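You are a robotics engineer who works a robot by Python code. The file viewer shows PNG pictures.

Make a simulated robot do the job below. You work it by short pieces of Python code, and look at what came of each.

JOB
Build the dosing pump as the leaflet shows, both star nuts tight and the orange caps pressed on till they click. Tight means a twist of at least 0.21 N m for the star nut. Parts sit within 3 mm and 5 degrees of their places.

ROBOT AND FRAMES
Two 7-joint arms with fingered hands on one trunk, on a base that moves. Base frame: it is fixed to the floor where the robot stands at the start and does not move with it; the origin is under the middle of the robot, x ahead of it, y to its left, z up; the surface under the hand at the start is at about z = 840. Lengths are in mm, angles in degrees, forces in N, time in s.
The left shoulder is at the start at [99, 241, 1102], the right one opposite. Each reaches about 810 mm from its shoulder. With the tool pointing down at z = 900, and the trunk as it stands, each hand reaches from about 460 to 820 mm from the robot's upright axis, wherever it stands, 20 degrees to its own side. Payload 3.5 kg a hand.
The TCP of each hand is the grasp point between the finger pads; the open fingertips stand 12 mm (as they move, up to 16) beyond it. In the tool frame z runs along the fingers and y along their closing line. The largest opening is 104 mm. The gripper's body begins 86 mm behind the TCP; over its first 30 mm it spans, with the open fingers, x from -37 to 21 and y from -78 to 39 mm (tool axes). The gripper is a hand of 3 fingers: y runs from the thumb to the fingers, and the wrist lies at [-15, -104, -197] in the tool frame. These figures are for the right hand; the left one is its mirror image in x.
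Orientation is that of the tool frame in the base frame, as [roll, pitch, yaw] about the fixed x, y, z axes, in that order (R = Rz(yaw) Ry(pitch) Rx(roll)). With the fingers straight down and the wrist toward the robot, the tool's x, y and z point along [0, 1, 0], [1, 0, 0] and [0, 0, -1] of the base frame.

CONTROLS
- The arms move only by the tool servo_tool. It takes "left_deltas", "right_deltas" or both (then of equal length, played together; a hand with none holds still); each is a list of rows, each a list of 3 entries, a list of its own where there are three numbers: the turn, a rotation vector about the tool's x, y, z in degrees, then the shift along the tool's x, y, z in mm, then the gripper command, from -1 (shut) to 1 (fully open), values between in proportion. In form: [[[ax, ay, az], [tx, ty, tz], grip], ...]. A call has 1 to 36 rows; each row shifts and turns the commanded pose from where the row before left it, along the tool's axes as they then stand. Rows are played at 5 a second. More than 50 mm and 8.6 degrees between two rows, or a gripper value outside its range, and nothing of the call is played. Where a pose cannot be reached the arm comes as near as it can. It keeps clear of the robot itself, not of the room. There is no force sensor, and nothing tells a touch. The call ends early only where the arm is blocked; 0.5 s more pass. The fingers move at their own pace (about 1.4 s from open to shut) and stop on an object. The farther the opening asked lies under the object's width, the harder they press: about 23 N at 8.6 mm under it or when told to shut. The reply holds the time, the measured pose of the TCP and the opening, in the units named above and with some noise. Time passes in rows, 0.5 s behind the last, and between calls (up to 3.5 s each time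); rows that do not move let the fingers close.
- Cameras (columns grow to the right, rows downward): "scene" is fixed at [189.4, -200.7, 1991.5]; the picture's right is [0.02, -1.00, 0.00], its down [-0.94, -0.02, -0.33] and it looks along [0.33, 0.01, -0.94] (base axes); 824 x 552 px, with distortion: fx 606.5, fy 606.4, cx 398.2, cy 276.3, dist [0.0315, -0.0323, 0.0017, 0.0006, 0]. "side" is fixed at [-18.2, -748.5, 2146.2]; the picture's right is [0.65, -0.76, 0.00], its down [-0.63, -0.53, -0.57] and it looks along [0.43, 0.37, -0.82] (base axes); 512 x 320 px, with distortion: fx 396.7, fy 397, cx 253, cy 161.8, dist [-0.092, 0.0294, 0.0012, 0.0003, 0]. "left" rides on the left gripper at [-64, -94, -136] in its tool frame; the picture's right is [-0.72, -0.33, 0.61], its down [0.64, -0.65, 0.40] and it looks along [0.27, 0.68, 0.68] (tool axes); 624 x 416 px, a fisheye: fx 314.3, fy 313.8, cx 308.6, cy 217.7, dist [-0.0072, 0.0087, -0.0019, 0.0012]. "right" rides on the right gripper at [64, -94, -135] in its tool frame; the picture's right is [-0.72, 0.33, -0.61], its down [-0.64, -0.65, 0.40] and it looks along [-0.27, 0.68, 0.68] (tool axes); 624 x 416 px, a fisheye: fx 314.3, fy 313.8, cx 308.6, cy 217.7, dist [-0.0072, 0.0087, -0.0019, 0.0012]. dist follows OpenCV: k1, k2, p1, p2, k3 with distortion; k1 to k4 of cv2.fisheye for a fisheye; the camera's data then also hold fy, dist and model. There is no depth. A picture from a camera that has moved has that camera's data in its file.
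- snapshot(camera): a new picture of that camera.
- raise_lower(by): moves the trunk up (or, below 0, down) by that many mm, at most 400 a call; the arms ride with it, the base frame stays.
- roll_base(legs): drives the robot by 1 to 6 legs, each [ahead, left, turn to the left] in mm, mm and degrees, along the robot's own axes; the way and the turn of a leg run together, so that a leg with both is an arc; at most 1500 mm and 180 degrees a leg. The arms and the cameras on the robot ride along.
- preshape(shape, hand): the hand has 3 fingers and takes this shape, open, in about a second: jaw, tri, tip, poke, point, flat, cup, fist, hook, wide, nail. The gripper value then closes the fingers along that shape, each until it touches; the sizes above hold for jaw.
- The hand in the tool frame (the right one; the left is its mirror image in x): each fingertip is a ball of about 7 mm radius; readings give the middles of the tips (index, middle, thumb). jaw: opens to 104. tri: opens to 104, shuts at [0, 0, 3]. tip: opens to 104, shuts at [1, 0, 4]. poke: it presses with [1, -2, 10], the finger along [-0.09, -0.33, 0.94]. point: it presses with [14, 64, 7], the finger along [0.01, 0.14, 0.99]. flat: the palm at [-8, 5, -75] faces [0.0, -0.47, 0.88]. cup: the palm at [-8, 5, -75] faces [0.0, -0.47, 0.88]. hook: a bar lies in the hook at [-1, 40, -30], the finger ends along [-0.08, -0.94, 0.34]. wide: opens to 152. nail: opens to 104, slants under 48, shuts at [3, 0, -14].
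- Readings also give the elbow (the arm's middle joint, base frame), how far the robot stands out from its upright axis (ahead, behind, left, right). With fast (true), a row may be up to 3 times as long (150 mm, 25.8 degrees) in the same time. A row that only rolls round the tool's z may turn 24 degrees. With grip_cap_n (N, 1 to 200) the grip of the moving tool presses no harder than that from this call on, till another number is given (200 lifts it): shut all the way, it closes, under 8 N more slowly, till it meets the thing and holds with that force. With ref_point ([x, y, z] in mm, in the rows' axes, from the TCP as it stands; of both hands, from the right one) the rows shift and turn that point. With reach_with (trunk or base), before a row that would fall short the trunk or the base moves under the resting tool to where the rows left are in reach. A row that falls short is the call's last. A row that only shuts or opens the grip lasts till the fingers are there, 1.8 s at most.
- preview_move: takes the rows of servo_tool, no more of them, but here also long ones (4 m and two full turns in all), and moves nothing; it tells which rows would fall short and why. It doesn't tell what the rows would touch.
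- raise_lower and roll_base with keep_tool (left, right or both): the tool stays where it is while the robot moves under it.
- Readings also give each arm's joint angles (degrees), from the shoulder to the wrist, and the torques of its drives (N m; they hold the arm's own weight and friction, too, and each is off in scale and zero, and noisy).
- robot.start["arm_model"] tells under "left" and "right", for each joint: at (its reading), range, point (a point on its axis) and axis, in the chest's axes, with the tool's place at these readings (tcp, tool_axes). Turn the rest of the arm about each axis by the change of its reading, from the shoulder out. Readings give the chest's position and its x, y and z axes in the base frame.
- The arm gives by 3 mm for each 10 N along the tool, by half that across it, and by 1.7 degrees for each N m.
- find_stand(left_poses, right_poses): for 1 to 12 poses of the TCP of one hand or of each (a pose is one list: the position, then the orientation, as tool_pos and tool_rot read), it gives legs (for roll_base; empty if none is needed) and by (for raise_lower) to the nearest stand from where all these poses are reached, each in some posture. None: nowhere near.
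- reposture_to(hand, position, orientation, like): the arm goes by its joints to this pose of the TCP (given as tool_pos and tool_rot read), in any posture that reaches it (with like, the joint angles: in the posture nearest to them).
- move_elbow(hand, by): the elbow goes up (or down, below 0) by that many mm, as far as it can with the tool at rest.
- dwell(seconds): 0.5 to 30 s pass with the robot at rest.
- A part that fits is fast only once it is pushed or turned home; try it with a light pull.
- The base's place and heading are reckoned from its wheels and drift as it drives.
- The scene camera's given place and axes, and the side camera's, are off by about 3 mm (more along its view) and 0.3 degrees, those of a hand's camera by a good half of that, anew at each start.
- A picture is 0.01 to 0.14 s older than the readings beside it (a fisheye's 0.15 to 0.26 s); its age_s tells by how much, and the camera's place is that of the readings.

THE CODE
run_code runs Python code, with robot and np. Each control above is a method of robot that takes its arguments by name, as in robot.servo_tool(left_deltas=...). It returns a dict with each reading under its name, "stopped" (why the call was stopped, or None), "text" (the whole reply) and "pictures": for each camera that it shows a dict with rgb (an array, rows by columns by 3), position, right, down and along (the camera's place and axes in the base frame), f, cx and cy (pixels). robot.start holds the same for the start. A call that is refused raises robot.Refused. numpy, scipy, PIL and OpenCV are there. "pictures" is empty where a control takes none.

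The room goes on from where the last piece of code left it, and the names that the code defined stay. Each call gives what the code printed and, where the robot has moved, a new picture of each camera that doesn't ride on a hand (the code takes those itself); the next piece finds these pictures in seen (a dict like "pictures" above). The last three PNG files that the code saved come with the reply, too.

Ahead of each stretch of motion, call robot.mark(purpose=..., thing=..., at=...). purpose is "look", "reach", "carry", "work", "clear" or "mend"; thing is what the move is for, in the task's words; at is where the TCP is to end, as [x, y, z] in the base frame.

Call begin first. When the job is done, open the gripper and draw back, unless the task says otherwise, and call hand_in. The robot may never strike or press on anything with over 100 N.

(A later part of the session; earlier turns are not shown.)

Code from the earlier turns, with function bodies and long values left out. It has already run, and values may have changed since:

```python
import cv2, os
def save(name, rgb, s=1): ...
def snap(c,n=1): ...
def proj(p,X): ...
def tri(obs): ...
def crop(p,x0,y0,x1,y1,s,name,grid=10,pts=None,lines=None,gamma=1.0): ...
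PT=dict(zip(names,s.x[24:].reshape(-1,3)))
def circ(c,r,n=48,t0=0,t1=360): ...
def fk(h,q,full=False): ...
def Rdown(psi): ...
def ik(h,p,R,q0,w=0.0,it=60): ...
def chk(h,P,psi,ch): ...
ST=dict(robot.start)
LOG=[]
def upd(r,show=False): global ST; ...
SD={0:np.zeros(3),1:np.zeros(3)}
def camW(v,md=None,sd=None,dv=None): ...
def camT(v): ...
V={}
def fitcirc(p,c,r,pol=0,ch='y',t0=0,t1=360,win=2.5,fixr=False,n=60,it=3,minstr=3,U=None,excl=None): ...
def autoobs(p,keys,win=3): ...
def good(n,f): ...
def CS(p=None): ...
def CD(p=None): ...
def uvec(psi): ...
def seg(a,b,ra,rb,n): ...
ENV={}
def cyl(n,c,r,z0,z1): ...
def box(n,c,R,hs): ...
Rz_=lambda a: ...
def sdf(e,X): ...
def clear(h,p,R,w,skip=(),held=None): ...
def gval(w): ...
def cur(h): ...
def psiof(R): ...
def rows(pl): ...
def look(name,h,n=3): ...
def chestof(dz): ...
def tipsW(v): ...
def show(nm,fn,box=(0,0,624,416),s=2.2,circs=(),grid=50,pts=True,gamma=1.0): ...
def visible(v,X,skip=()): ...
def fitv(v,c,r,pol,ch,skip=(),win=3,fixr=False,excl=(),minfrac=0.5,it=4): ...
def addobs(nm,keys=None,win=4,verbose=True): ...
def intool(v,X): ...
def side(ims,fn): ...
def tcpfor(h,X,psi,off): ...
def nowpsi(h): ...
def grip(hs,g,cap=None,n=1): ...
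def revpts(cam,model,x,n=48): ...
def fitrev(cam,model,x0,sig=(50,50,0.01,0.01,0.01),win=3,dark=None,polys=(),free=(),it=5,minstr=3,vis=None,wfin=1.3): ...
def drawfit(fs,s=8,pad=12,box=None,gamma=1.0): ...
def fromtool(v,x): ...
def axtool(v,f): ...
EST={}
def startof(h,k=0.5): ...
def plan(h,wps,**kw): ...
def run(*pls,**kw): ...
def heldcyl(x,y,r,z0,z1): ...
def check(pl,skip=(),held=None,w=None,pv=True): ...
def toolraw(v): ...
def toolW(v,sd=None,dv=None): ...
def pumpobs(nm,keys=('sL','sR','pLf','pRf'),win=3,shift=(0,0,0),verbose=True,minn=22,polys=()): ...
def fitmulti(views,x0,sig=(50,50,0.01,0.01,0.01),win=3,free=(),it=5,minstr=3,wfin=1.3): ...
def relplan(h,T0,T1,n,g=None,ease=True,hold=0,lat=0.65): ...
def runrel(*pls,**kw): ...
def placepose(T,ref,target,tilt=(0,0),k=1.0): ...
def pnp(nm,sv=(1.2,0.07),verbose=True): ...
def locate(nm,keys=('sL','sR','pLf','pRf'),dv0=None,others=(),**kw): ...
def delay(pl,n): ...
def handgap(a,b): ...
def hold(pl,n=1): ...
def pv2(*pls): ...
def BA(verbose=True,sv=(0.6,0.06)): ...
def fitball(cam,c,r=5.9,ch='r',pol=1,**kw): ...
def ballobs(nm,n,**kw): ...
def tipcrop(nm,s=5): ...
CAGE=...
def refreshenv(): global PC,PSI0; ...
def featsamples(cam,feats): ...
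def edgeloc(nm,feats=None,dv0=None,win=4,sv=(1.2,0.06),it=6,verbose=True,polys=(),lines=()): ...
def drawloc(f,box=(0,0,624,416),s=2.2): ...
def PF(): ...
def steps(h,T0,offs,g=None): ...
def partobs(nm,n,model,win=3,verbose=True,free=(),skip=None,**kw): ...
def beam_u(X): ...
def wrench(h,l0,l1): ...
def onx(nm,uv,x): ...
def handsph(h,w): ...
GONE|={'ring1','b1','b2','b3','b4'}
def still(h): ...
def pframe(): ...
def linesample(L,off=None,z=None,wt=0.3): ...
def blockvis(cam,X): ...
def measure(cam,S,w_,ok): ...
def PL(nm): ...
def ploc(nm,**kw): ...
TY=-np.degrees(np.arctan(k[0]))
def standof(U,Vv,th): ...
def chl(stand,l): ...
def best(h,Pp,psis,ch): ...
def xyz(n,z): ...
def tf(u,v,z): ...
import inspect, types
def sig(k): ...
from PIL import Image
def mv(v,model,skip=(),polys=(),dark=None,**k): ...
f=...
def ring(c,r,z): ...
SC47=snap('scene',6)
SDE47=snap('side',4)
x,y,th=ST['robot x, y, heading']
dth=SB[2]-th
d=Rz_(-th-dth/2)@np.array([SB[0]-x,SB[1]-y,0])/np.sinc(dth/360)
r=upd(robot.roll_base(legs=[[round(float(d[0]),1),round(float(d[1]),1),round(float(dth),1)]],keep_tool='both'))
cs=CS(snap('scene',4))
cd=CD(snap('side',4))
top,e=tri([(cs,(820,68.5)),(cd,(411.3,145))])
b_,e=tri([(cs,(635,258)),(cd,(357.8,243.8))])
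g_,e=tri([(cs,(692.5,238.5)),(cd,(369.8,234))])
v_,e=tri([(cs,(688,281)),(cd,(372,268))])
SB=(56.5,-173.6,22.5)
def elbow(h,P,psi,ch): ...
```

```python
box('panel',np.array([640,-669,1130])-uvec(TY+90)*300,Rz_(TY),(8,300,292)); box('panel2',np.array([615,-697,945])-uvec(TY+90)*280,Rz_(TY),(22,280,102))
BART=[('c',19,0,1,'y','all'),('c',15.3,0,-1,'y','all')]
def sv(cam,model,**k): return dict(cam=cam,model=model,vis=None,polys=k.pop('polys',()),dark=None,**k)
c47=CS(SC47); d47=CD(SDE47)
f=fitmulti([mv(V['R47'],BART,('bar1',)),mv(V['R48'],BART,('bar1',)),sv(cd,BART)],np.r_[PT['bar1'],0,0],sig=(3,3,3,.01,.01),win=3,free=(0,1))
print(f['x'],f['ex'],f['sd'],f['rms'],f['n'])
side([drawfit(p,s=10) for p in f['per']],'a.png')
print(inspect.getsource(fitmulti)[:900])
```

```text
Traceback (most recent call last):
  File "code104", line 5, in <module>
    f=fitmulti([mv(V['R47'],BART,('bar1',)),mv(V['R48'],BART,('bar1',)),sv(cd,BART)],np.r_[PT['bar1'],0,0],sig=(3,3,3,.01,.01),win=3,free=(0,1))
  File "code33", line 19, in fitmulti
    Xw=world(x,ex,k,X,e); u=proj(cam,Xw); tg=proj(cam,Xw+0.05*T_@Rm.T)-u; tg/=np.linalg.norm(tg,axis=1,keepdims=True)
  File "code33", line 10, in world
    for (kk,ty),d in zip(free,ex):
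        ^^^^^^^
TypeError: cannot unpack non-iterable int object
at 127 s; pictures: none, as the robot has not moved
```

```python
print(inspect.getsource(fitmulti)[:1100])
f=fitmulti([mv(V['R47'],BART,('bar1',)),mv(V['R48'],BART,('bar1',)),sv(cd,BART)],np.r_[PT['bar1'],0,0],sig=(3,3,3,.01,.01),win=3,free=((0,'r'),(1,'r')))
print(f['x'],f['ex'],f['sd'],f['rms'],f['n'])
side([drawfit(p,s=10) for p in f['per']],'a.png')
```

```text
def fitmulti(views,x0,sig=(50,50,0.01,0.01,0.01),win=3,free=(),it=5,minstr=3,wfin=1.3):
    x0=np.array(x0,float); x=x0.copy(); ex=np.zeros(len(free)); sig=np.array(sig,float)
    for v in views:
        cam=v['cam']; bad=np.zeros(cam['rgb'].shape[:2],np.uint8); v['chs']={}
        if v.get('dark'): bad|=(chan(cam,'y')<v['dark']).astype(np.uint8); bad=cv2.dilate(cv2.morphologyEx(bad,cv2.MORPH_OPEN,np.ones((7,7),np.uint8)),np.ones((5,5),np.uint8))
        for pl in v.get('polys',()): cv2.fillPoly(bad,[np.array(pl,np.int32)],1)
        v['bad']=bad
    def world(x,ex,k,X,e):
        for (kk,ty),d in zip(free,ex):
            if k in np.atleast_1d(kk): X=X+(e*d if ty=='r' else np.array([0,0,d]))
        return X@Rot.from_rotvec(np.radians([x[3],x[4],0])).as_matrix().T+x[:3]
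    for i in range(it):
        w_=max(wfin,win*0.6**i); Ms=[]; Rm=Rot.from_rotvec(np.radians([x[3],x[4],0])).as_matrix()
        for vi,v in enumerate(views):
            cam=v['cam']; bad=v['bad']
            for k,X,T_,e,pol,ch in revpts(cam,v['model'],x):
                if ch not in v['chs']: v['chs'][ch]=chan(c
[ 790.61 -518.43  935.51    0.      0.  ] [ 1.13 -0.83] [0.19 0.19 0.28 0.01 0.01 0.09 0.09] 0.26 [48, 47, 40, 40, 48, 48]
at 127 s; pictures: a.png
```

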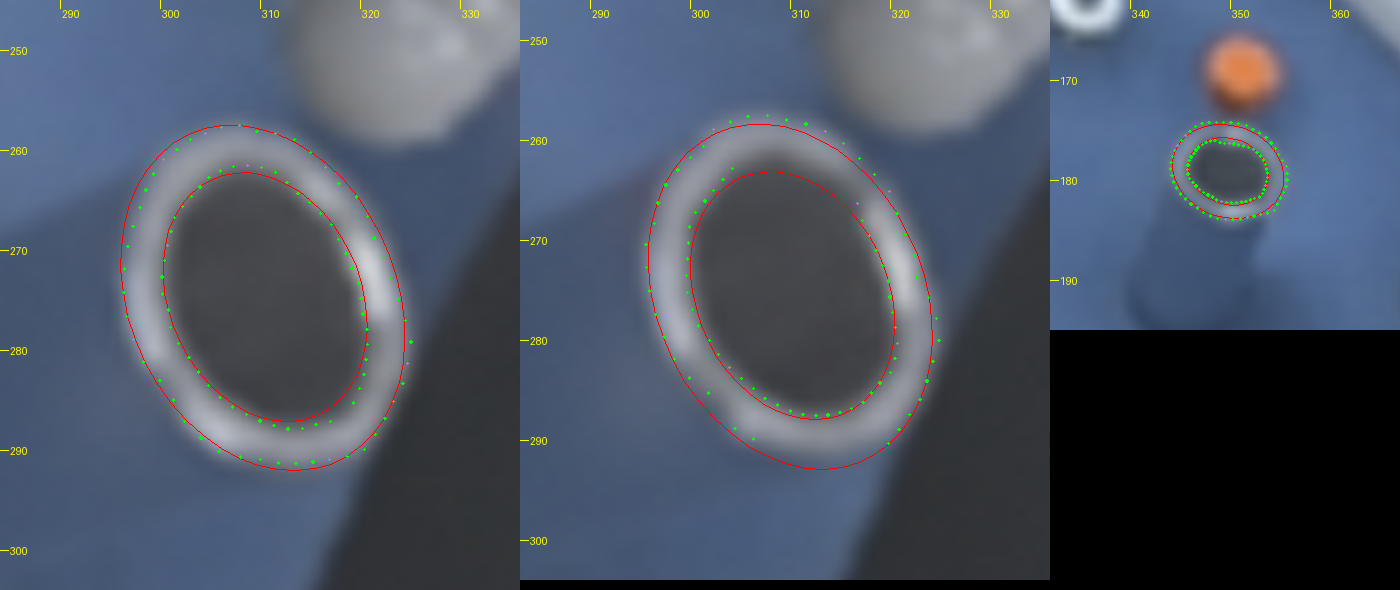

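```python
PT['bar1']=f['x'][:3].copy(); cyl('bar1',PT['bar1'],20,842,935.5); cyl('bar2',PT['bar2'],20,842,935.5)
ps=-14; xy=tcpfor('right',PT['bar1']-np.array([0.5,0,0]),ps,(-2.5,-0.7))
pl=plan('right',[(765,-490,1020,ps),(xy[0],xy[1],965,ps),(xy[0],xy[1],912,ps)],slow=(30,14))
c,ok=check(pl)
if c>4 and ok:
    robot.mark(purpose="reach",thing="grey barrel",at=[float(xy[0]),float(xy[1]),912])
    r=run(hold(pl,1))
    look('R49','right'); save('a.png',V['R49']['pic']['rgb'],2)
```

```text
right 10 rows; clearance [(9.9, 'bar1', 7.7, 20), (31.2, 'bar2', 10.0, 15), (58.5, 'table', 10.0, 0), (62.6, 'p2', 9.3, 26)] every row is in reach
right at [ 793.05 -514.62  912.4 ] err [1.65 1.56 0.4 ] rot [-180.0, 0.2, 76.3] w 58.4 t 130.0
at 130 s; pictures: scene, side, a.png
```

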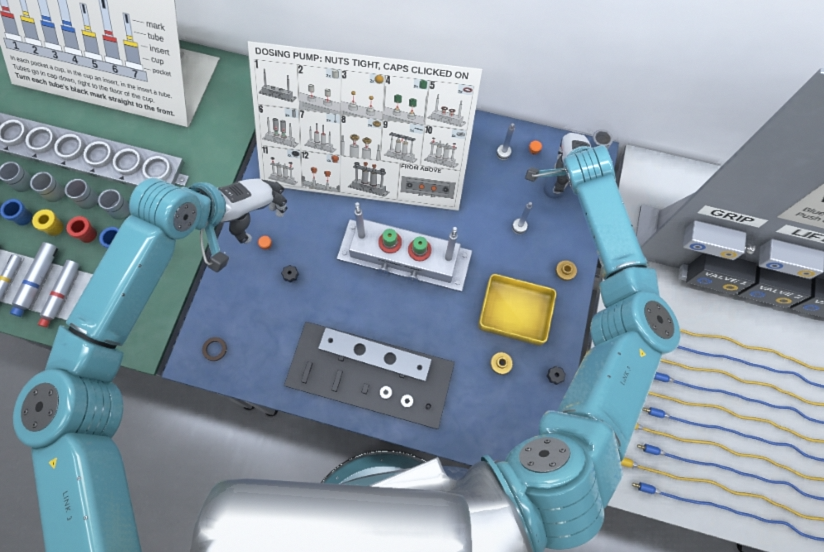

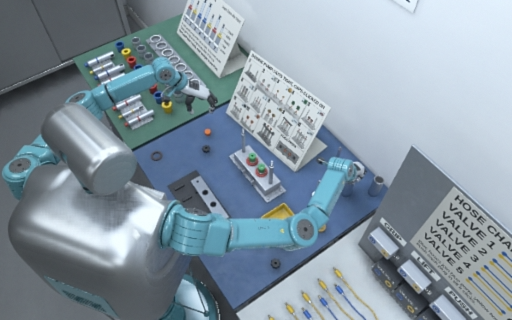

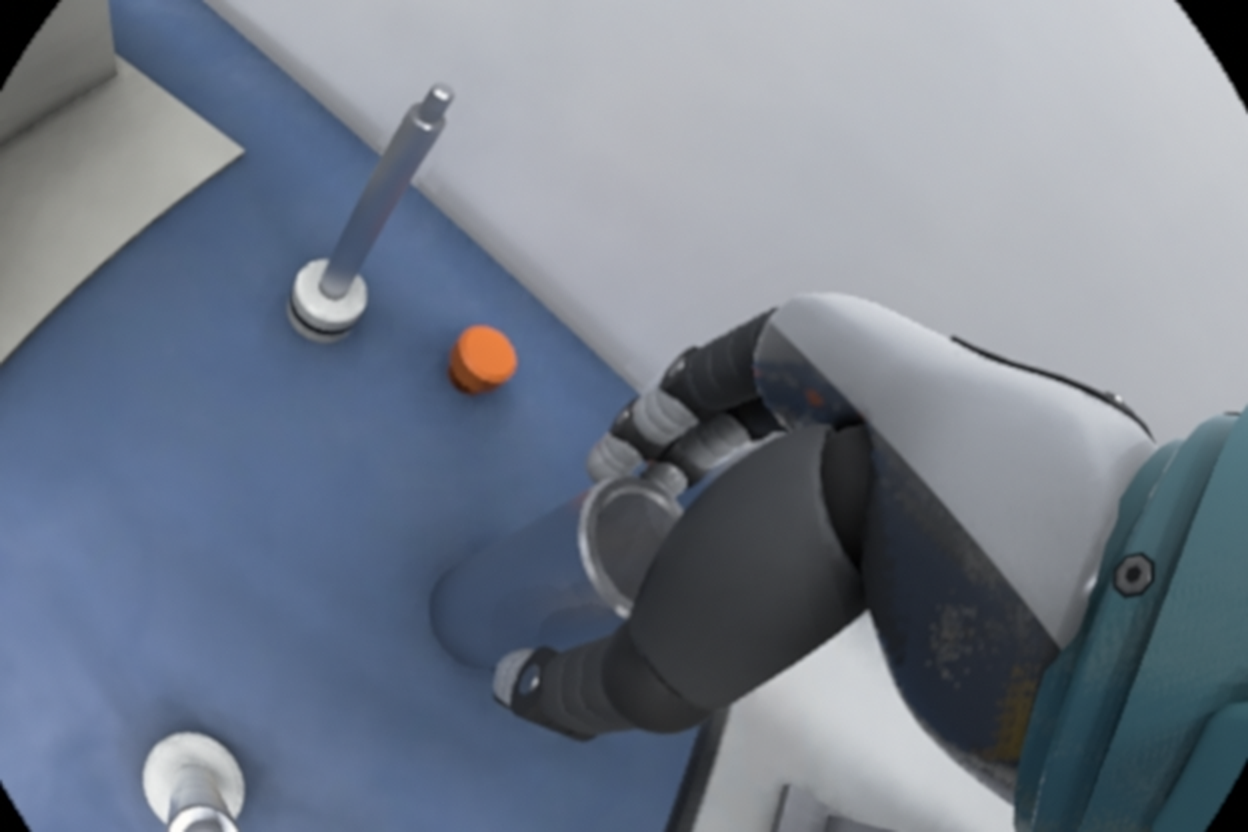

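```python
v=V['R49']
BAR=[('c',19.8,0,1,'y','all'),('c',19.8,-93.5,0,'y','near'),('s',19.8,-88,-8,0,'r')]
f=fitmulti([mv(v,BAR,('bar1',),minstr=1)],np.r_[PT['bar1'],0,0],sig=(3,3,.5,.01,.01),win=4,free=(((0,1,2),'r'),))
print(f['x'],f['ex'],f['sd'],f['rms'],f['n'],intool(v,f['x'][:3]))
drawfit(f['per'][0],s=8,gamma=0.8).save('a.png')
```

```text
[ 791.81 -518.56  934.63   -0.     -0.  ] [0.38] [0.21 0.28 0.33 0.01 0.01 0.13] 0.28 [21, 24, 38] [ -3.42  -0.11 -22.18]
at 130 s; pictures: a.png
```

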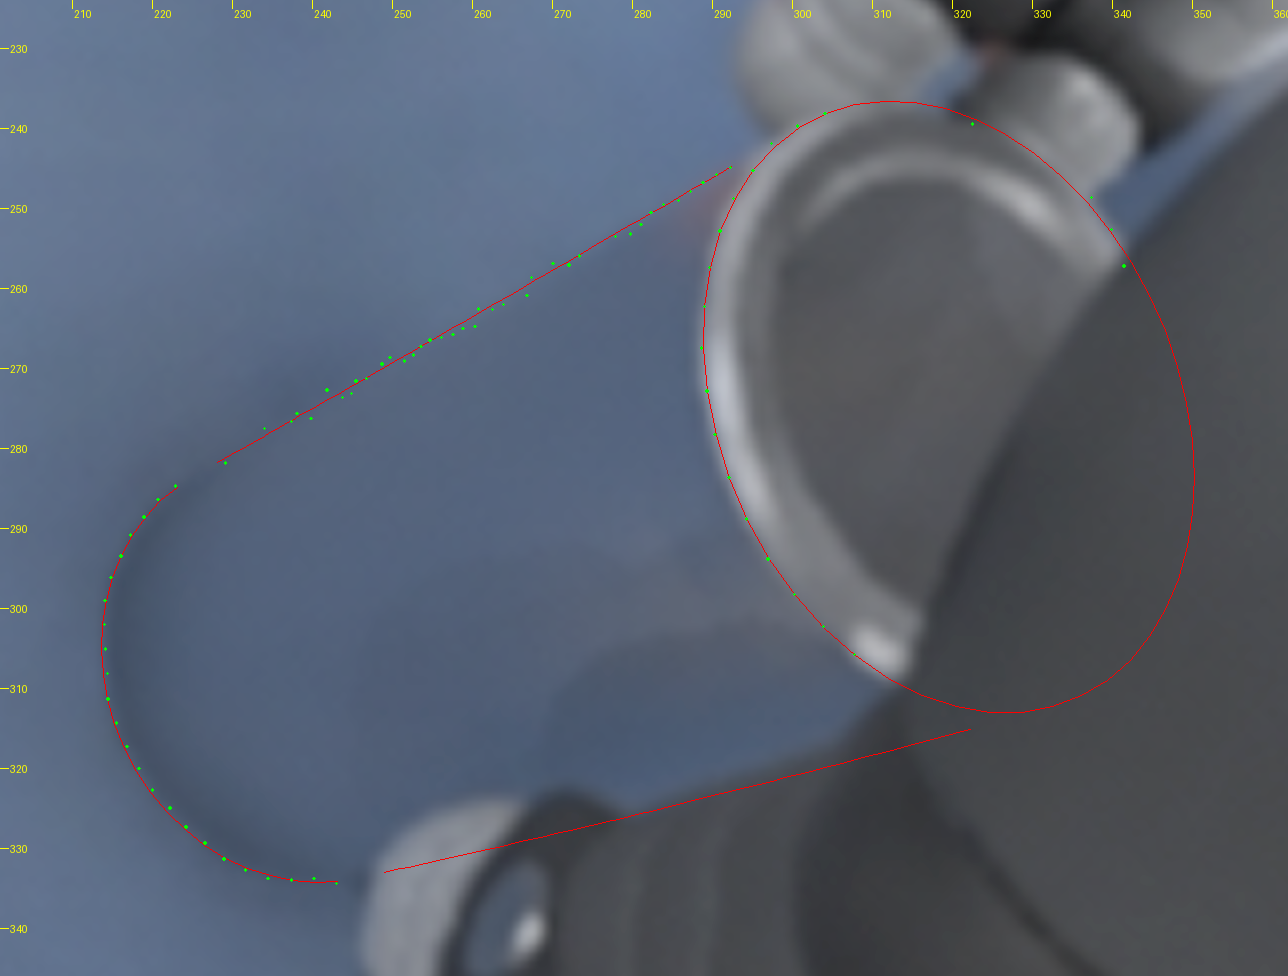

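```python
r=grip(['right'],-1,cap=10,n=3)
look('R50','right'); v=V['R50']; LG=len(LOG)-1
BAR=[('c',20,0,1,'y','all'),('c',20,-93.5,0,'y','near'),('s',20,-88,-8,0,'r')]
f=fitmulti([mv(v,BAR,('bar1',),minstr=1)],np.r_[791.8,-518.5,934.7,0,0],sig=(3,3,.3,2,2),win=4)
print(f['x'],f['ex'],f['sd'],f['rms'],f['n'],intool(v,f['x'][:3]))
drawfit(f['per'][0],s=8,gamma=0.8).save('a.png')
```

```text
right w 33.5 [[6.4, 22.6, 3.8], [-10.4, 21.8, 4.6], [0.5, -25.7, 3.0]] [ 792.25 -515.62  910.  ] [-180.0, 0.2, 76.3] t 131.8
[ 790.83 -518.26  934.38   -0.22   -0.16] [] [0.17 0.13 0.23 0.06 0.09] 0.2 [24, 24, 45] [ -2.92  -0.92 -23.4 ]
at 132 s; pictures: scene, side, a.png
```

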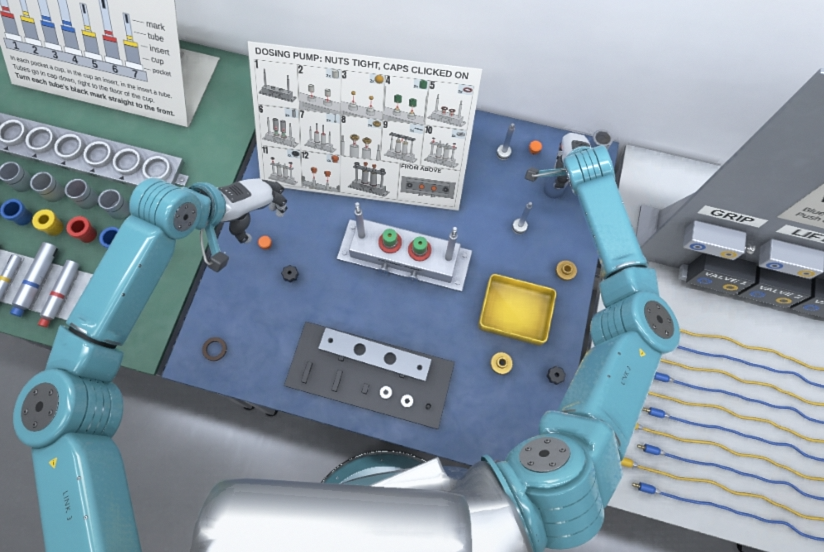

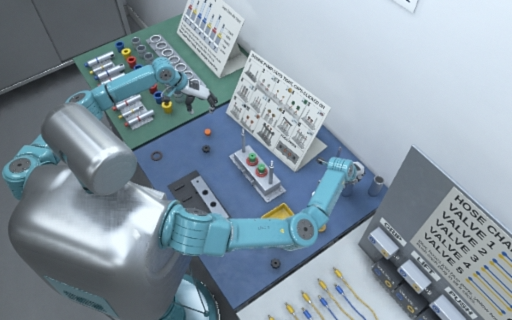

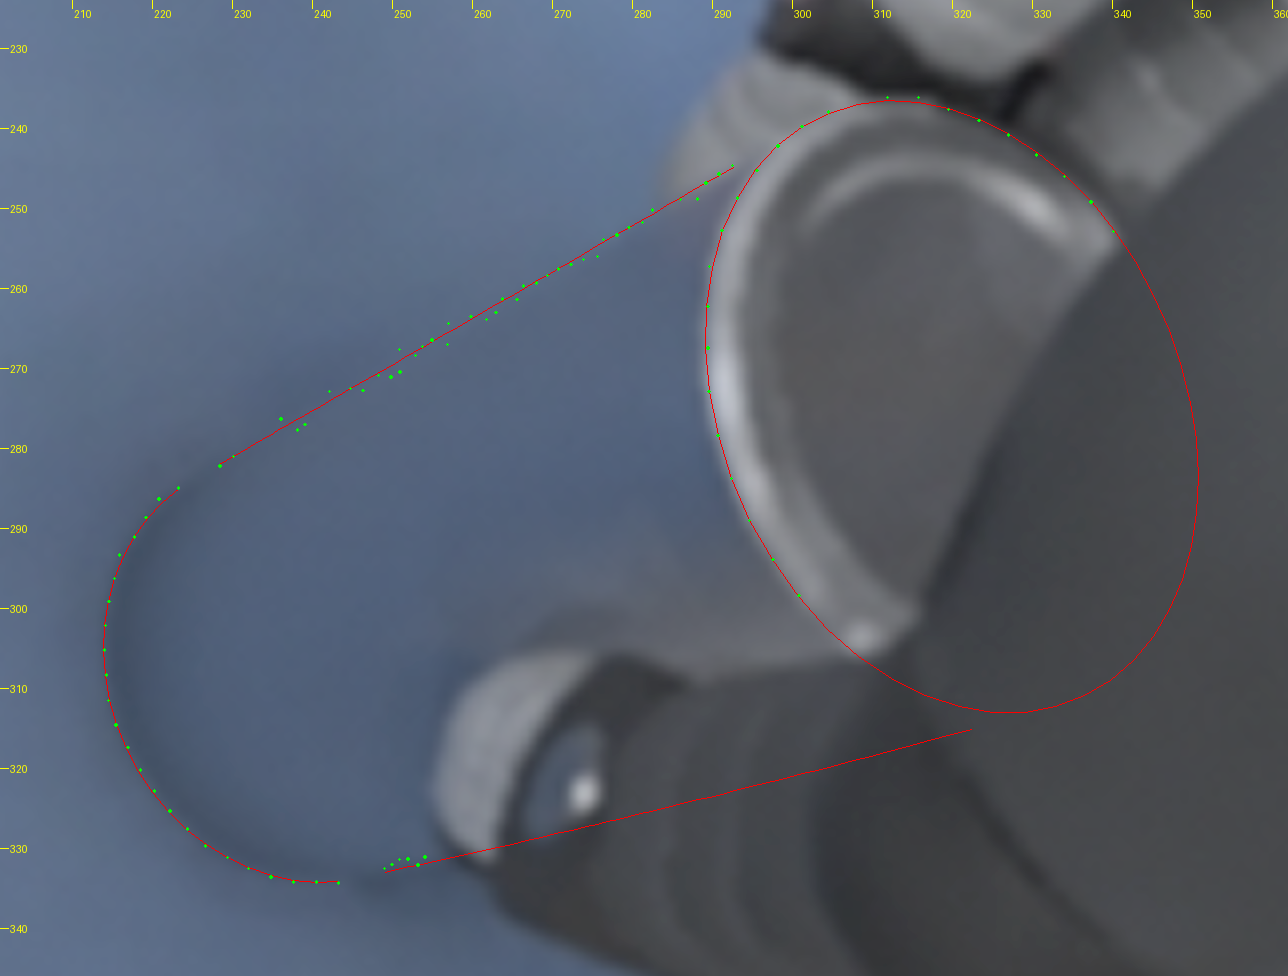

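```python
for l in LOG[-3:]: print(l['time'],l['right_tool_pos'],l['right_joint angles'],l['right_joint torques'],l['chest position'])
for nm in ('R49','R50'):
    v=V[nm]; g=fitmulti([mv(v,[('c',13,0,1,'red','far')],('capR',))],np.r_[PT['capR'],0,0],sig=(3,3,.1,.01,.01),win=4); print(g['x'],g['per'][0]['m'].mean(0),v['pic']['position'],v['tp'])
print(wrench('right',LOG[-2],LOG[-1]))
```

```text
127.4 [706.6, -422.5, 1058.6] [43.7, 66.2, -28.3, 101.7, 42.9, -86.0, 55.8] [9.0, 7.42, 4.8, 1.22, -0.34, 0.21, -0.05] [81.1, -161.9, 1275.1]
130.0 [793.1, -515.5, 912.4] [43.3, 53.6, -30.0, 56.9, 40.3, -54.0, 32.0] [10.52, 7.43, 3.18, 2.06, -0.28, 0.3, 0.08] [81.1, -161.8, 1275.1]
131.8 [792.3, -516.5, 910.0] [43.3, 53.5, -30.0, 56.9, 40.3, -53.9, 32.0] [10.75, 7.57, 3.51, 1.74, -0.17, 0.23, -0.06] [81.3, -161.8, 1275.0]
[ 884.93 -482.15  862.52   -0.     -0.  ] [248.68 170.91] [ 716.9 -432.  1047.6] [ 793.1 -515.5  912.4]
[ 883.18 -482.27  862.51   -0.     -0.  ] [248.85 171.03] [ 717.1 -431.8 1047.1] [ 792.3 -516.5  910. ]
(array([ 1.09, -0.14, -0.86]), array([-0.15, -0.01, -0.27,  0.43, -0.07, -0.04,  0.13]))
at 132 s; pictures: none, as the robot has not moved
```

```python
GONE.add('bar1'); ENV.pop('bar1',None)
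HB=heldcyl(-3.2,-0.5,20,-23,70.7)
ps=-12; xy=tcpfor('right',PT['sL'],ps,(-3.2,-0.5)); p0=np.array([792.9,-514.9,912.3])
st=(p0,cur('right')[1])
pl=plan('right',[(p0[0]-1,p0[1]+2,945,-14),(765,-440,1025,-14),(700,-290,1050,-13),(xy[0]+3,xy[1]-8,1035,ps),(xy[0],xy[1],1013,ps)],start=st,vmax=38)
c,ok=check(pl,held=HB,w=34,skip=('table',))
if c>8 and ok:
    robot.mark(purpose="carry",thing="grey barrel",at=[float(xy[0]),float(xy[1]),967])
    r=run(hold(pl,2))
    look('R51','right'); look('L51','left')
    side([Image.fromarray(V['R51']['pic']['rgb']).resize((936,624)),Image.fromarray(V['L51']['pic']['rgb']).resize((936,624))],'a.png')
    print(wrench('right',LOG[LG],LOG[-1]))
```

```text
right 16 rows; clearance [(13.9, 'sLseat', 16.0, 90), (30.3, 'sRseat', 16.0, 76), (31.0, 'pLs', 16.0, 45), (35.8, 'p2', 6.0, 83)] every row is in reach
right at [ 643.9  -175.57 1013.5 ] err [-0.54 -0.57  0.5 ] rot [179.9, -0.1, 77.7] w 30.3 t 135.8
(array([ 1.03,  0.27, -7.14]), array([ 0.01,  6.22,  0.54,  0.82,  0.17,  0.13, -0.02]))
at 136 s; pictures: scene, side, a.png
```

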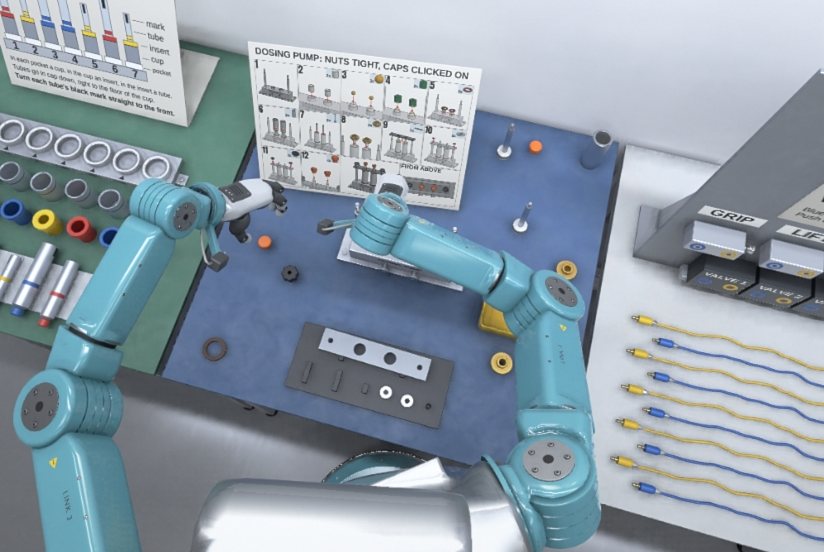

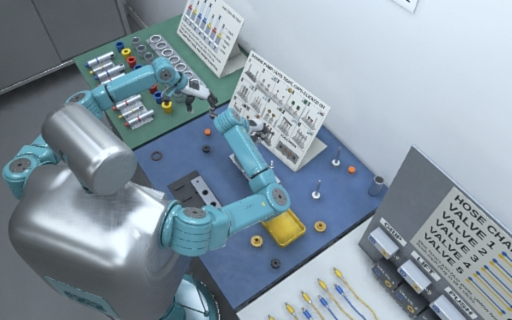

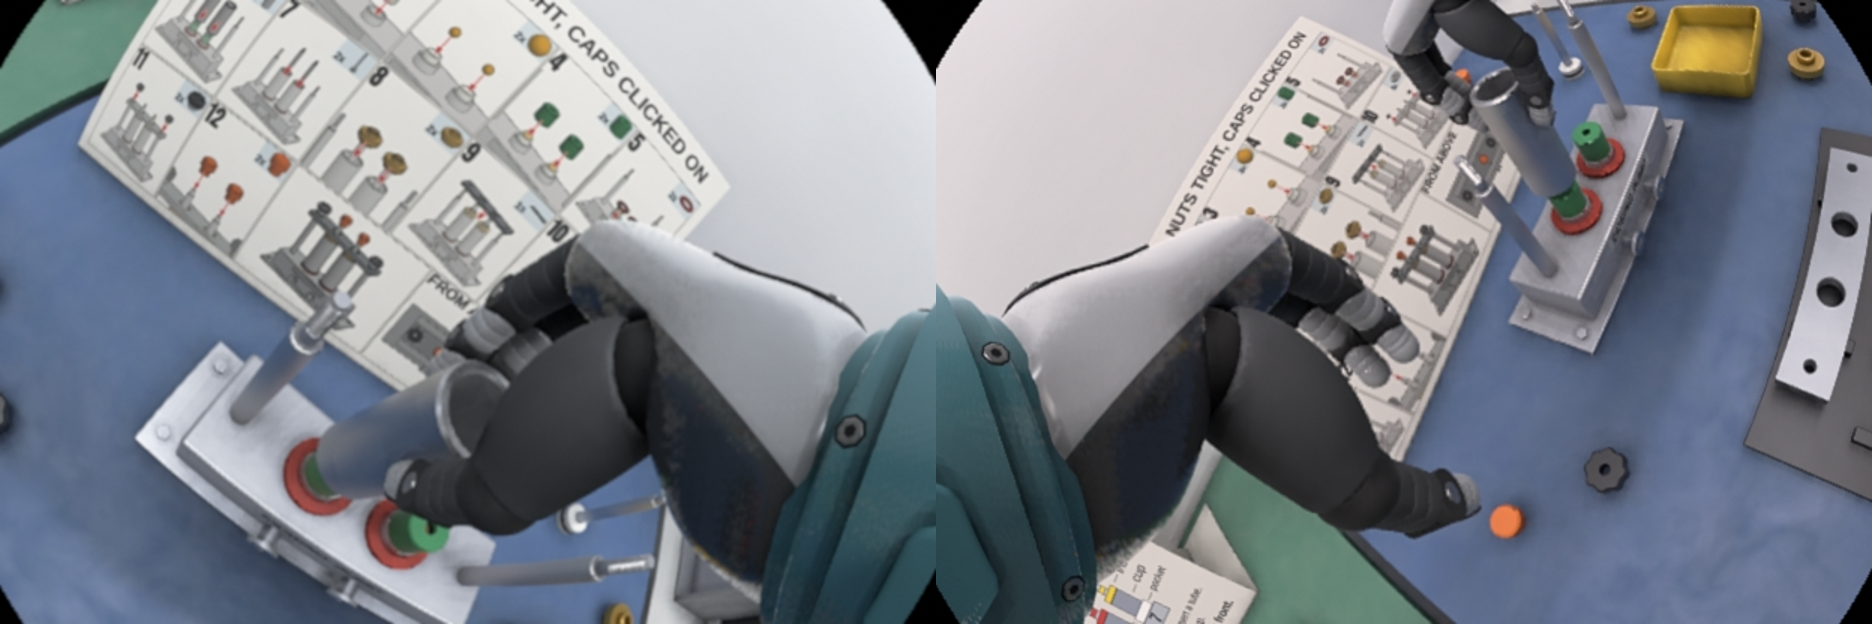

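```python
def hullpoly(cam,c,r,z0,z1,axis=(0,0,1),m=2):
    a=np.array(axis,float); X=np.vstack([circ(np.zeros(3),r+m,24)+c+a*z for z in (z0-m,z1+m)])
    return cv2.convexHull(proj(cam,X).astype(np.float32)).reshape(-1,2)
def stereo(nr,nl,c,r,z0,z1,ldv=None):
    vr,vl=V[nr],V[nl]
    ploc(nr,polys=[hullpoly(camW(vr),c,r,z0,z1)]); ploc(nl,polys=[hullpoly(camW(vl),c,r,z0,z1)],dv0=ldv)
    return vr,vl
top=fromtool('R51',(-3.2,-0.5,-22.8))
vr,vl=stereo('R51','L51',top,20,-93.5,0,V['L48']['dv'])
BAR=[('c',19.9,-0.3,1,'y',(-75,75)),('c',19.9,-93.3,0,'y','near'),('s',20,-88,-8,0,'y')]
BARg=[('c',19.9,-0.3,1,'y',(-75,75)),('c',19.9,-93.3,0,'g','near'),('s',20,-88,-8,0,'y')]
f=fitmulti([mv(vr,BARg,('sL','sLseat','ringL','sR','sRseat','ringR'),minstr=2),mv(vl,BARg,('sL','sLseat','ringL'),minstr=2)],np.r_[fromtool(vr,(-3.2,-0.5,-22.8)),0,0],sig=(3,3,3,3,3),win=4)
bot=f['x'][:3]-93.5*f['axis']
print(f['x'][3:],f['sd'],f['rms'],f['n'],intool(vr,f['x'][:3]),intool(vr,bot),'bot',bot-PT['sL'])
side([drawfit(f['per'][0],s=7,gamma=0.8),drawfit(f['per'][1],s=7)],'a.png')
```

```text
R51 dv [ 0.97 -0.72 -0.12 -0.   -0.03 -0.13] sd [0.14 0.11 0.27] rms 0.15 [24, 24, 24, 22, 83, 53, 61, 11, 37, 27, 0]
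L51 dv [ 0.15 -0.63  1.2   0.03 -0.03 -0.13] sd [0.34 0.26 0.48] rms 0.15 [24, 24, 24, 23, 93, 96, 66, 27, 56, 27, 7]
[ 2.38 -0.98] [0.17 0.14 0.23 0.08 0.1 ] 0.25 [12, 16, 64, 12, 22, 86] [ -4.49  -0.7  -21.33] [-0.58 -0.27 72.09] bot [ 1.54  1.56 37.38]
at 136 s; pictures: a.png
```

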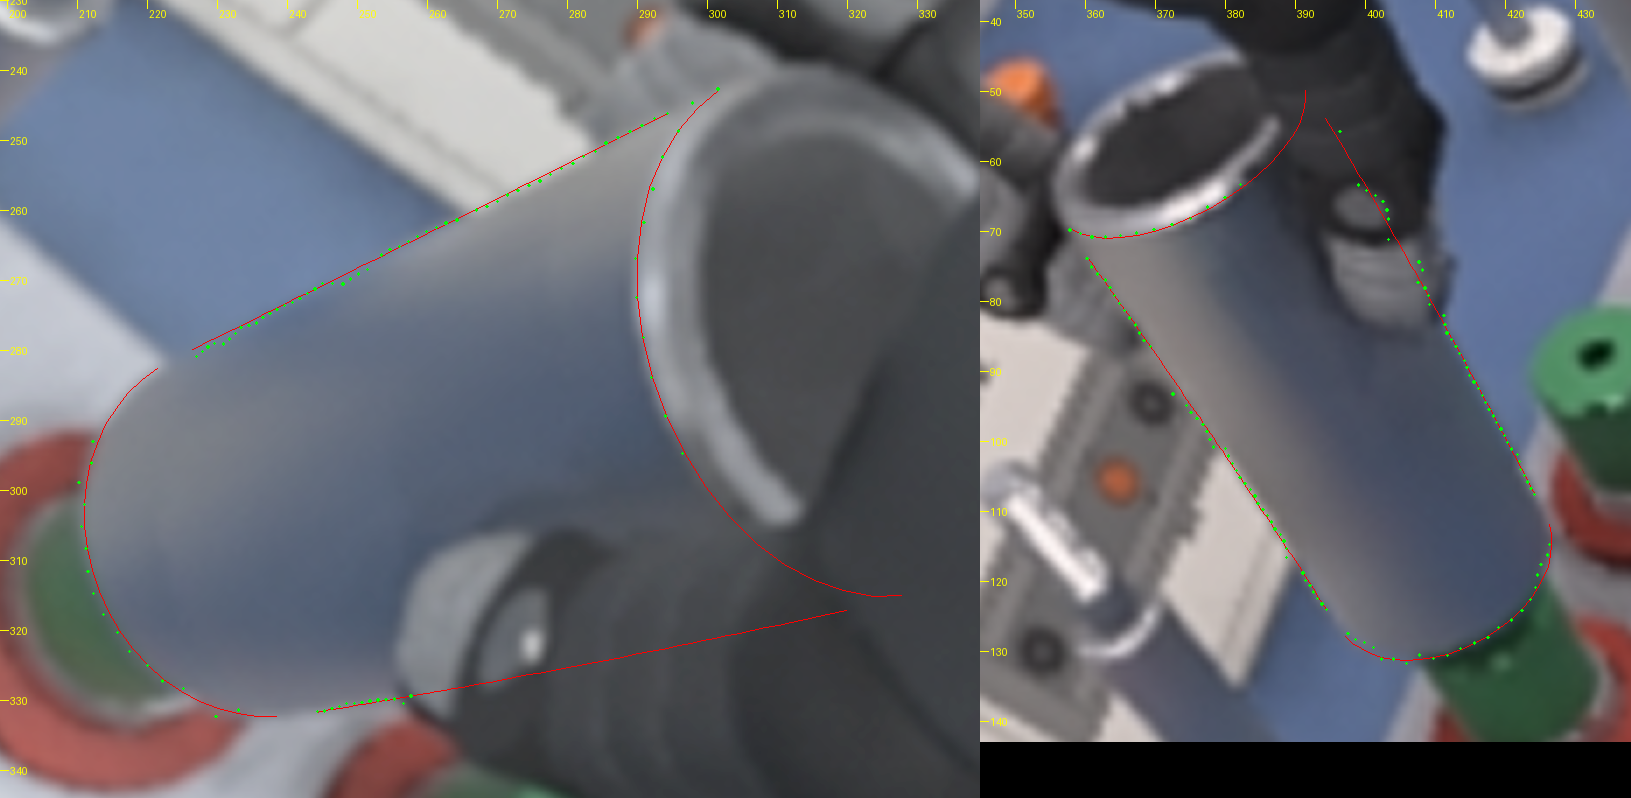

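```python
fc=fitmulti([mv(V['R46'],CAGE[:3],('sL','sLseat')),mv(V['L46'],CAGE[:3],('sL','sLseat'))],np.r_[PT['sL']+[0,0,25],0,0],sig=(3,3,1,.01,.01),win=3)
print('cage L',fc['x'][:3]-PT['sL'])
T0=toolW(vr); T1=placepose(T0,bot,PT['sL']+[0.2,0,28.5],f['x'][3:])
print(T1[0]-T0[0])
r=runrel(relplan('right',T0,T1,4,hold=2,lat=0.8))
def barfit(nr,nl,k,tin,ldv):
    look(nr,'right'); look(nl,'left')
    vr,vl=stereo(nr,nl,fromtool(nr,tin),20,-93.5,0,ldv)
    f=fitmulti([mv(vr,BARg,('sL','sLseat','ringL','sR','sRseat','ringR'),minstr=2),mv(vl,BARg,('sL','sLseat','ringL','sR','sRseat','ringR'),minstr=2)],np.r_[fromtool(vr,tin),0,0],sig=(3,3,3,3,3),win=4)
    bot=f['x'][:3]-93.5*f['axis']
    print('tilt',f['x'][3:],f['sd'],f['rms'],f['n'],'tool',intool(vr,f['x'][:3]),intool(vr,bot),'bot',bot-PT[k])
    side([drawfit(f['per'][0],s=7,gamma=0.8),drawfit(f['per'][1],s=7)],'a.png')
    return vr,vl,f,bot
vr,vl,f,bot=barfit('R52','L52','sL',(-4.5,-0.7,-21.3),V['L51']['dv'])
```

```text
cage L [ 0.62  0.24 24.64]
[-0.1   1.43 -8.97]
right at [ 644.7  -173.17 1003.4 ] moved [  0.8   2.4 -10.1] asked [-0.1   1.43 -8.97] rot [-179.5, 2.7, 77.9] w 30.3 t 137.1
R52 dv [ 0.81 -1.55 -0.1  -0.   -0.05 -0.15] sd [0.14 0.1  0.29] rms 0.15 [24, 24, 24, 21, 91, 45, 63, 12, 40, 27, 0]
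L52 dv [ 0.09 -0.44  1.23  0.03 -0.02 -0.13] sd [0.35 0.27 0.51] rms 0.15 [21, 24, 24, 23, 93, 98, 66, 27, 56, 27, 7]
tilt [0.54 0.14] [0.21 0.18 0.26 0.09 0.12] 0.22 [12, 18, 54, 12, 18, 83] tool [ -4.38  -0.62 -21.32] [ 0.61 -0.2  72.05] bot [ 0.44  1.05 28.5 ]
at 137 s; pictures: scene, side, a.png
```

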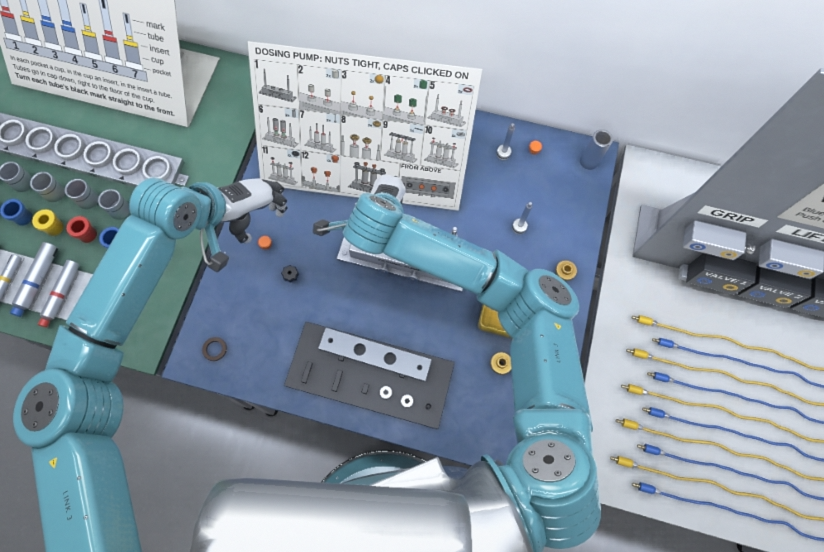

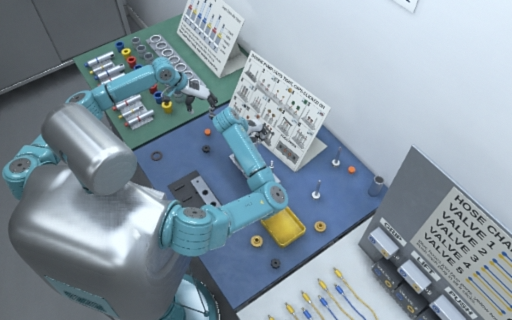

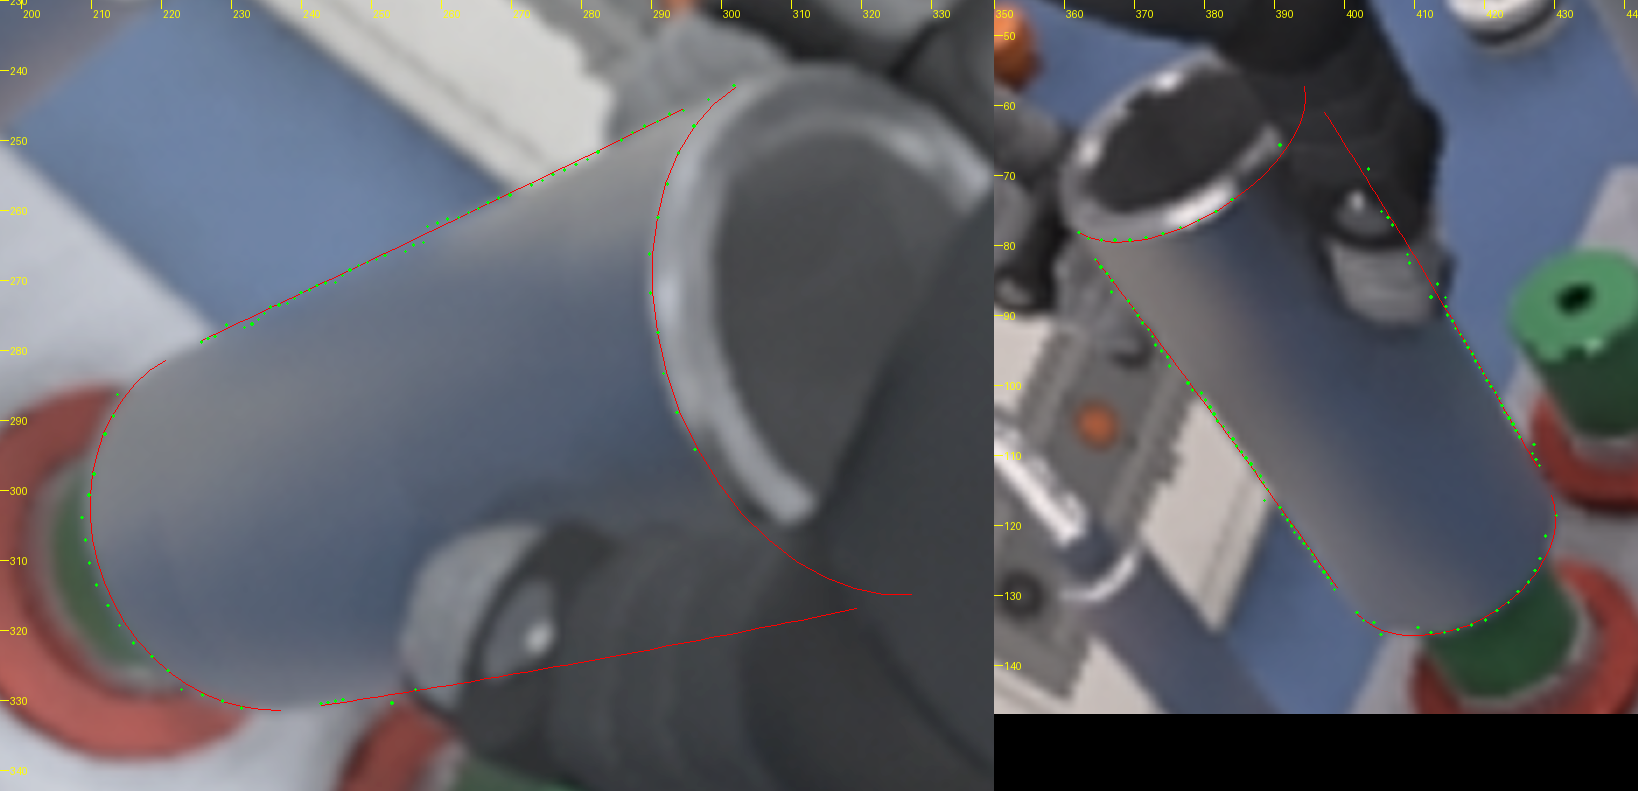

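```python
T0=toolW(vr); dx,dy=-0.1,-1.0; l0=len(LOG)-1
r=runrel(steps('right',T0,[(dx,dy,-1),(dx,dy,-4),(dx,dy,-9),(dx,dy,-16),(dx,dy,-22),(dx,dy,-26),(dx,dy,-30),(dx,dy,-33.5),(dx,dy,-33.5),(dx,dy,-33.5)]))
print(wrench('right',LOG[l0],LOG[-1]))
BARg=[('c',19.9,-0.3,1,'y',(-75,75)),('c',19.9,-93.3,-1,'red','near'),('s',20,-88,-8,0,'y')]
vr,vl,f,bot=barfit('R53','L53','sL',(-4.5,-0.7,-21.3),V['L51']['dv'])
```

```text
right at [ 644.5  -174.97  969.8 ] moved [ -0.2  -1.8 -33.6] asked [ -0.1  -1.  -33.5] rot [-179.6, 2.7, 77.7] w 30.0 t 139.3
(array([ 0.11, -0.16, -0.63]), array([-0.01,  0.59,  0.36, -0.07,  0.03,  0.02, -0.02]))
R53 dv [ 0.6  -1.48  0.44  0.02 -0.04 -0.11] sd [0.11 0.07 0.22] rms 0.1 [24, 24, 24, 20, 94, 43, 61, 12, 37, 27, 0]
L53 dv [ 0.09 -0.58  1.31  0.03 -0.03 -0.13] sd [0.35 0.27 0.5 ] rms 0.15 [24, 24, 24, 24, 94, 96, 66, 23, 56, 27, 7]
tilt [0.57 0.13] [0.2  0.18 0.29 0.07 0.1 ] 0.2 [11, 24, 54, 12, 24, 81] tool [ -4.06  -1.53 -22.52] [ 1.13 -1.22 70.84] bot [-0.68  0.5  -3.54]
at 139 s; pictures: scene, side, a.png
```

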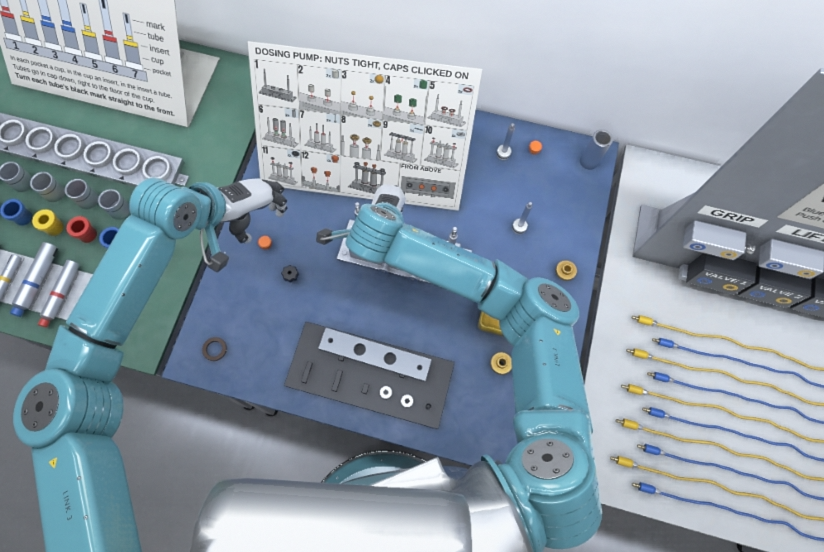

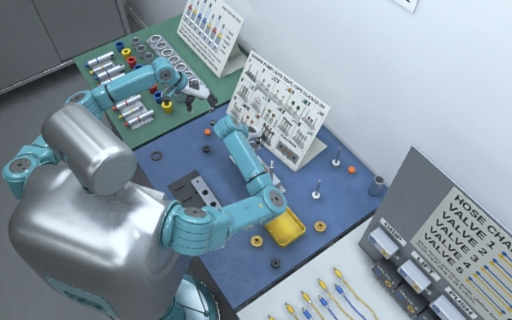

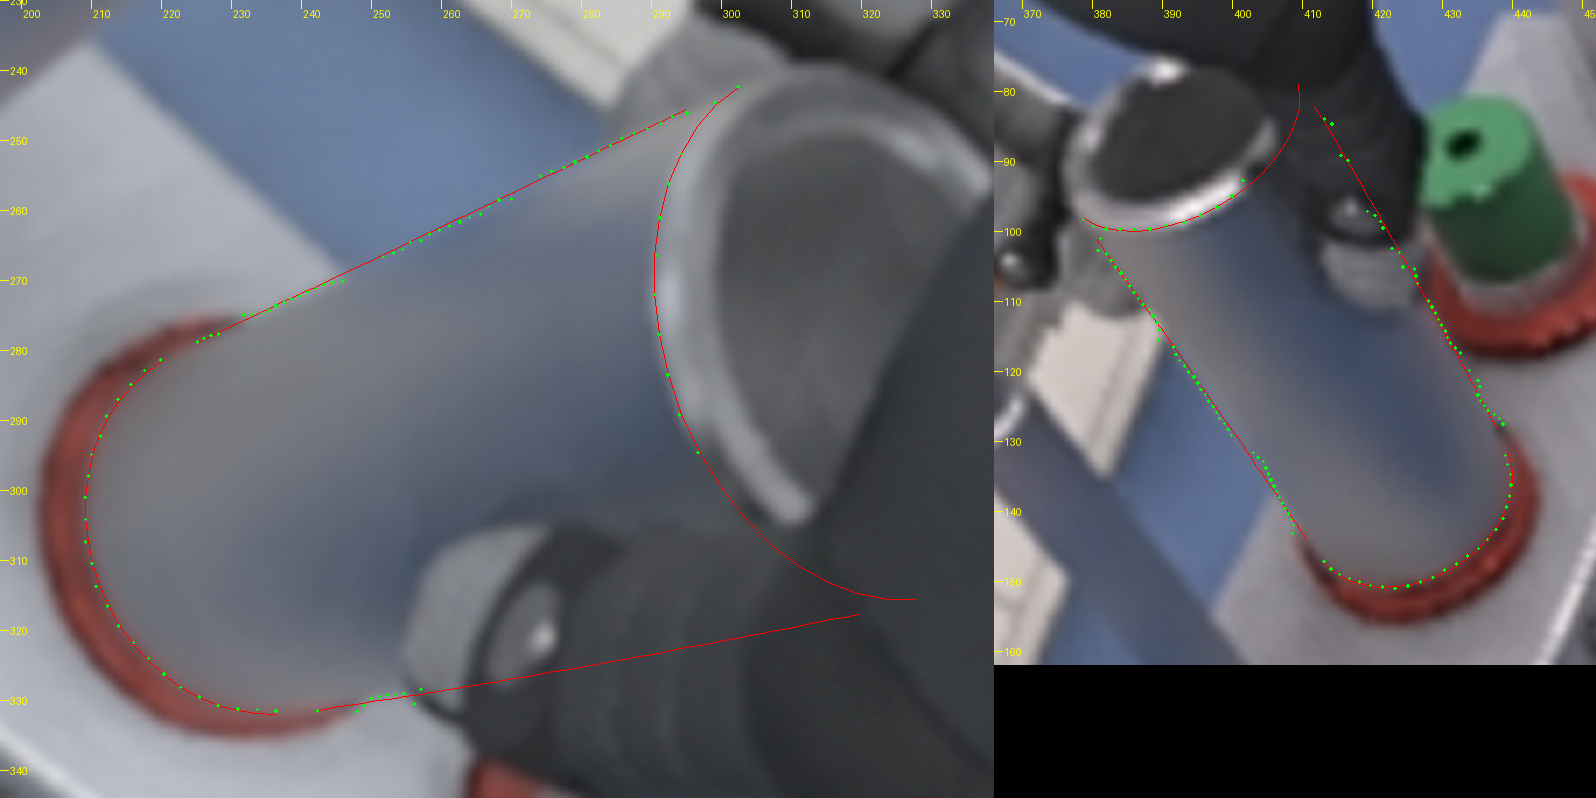

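```python
T0=toolW(vr); l0=len(LOG)-1
r=runrel(steps('right',T0,[(0.3,0,-2),(0.3,0,-4),(0.3,0,-4)]))
print(wrench('right',LOG[l0],LOG[-1]))
vr,vl,f,bot=barfit('R54','L54','sL',(-4.2,-1,-22),V['L51']['dv'])
```

```text
right at [ 644.1  -174.97  969.1 ] moved [-0.4 -0.  -0.7] asked [ 0.3  0.  -4. ] rot [-179.6, 2.6, 77.9] w 30.3 t 140.0
(array([0.05, 0.32, 3.21]), array([ 0.44, -0.09,  0.09, -0.27,  0.02, -0.03,  0.06]))
R54 dv [ 0.9  -0.13 -0.48  0.01 -0.03 -0.16] sd [0.11 0.07 0.22] rms 0.15 [24, 24, 24, 21, 96, 43, 60, 13, 36, 27, 0]
L54 dv [ 0.39 -0.56  1.08  0.03 -0.02 -0.13] sd [0.35 0.27 0.49] rms 0.15 [22, 24, 24, 23, 94, 98, 66, 22, 56, 27, 7]
tilt [0.  0.3] [0.21 0.18 0.29 0.08 0.1 ] 0.2 [12, 24, 55, 13, 24, 75] tool [ -4.03  -1.05 -22.09] [ 0.   -0.88 71.32] bot [ 0.24  0.32 -5.98]
at 140 s; pictures: scene, side, a.png
```

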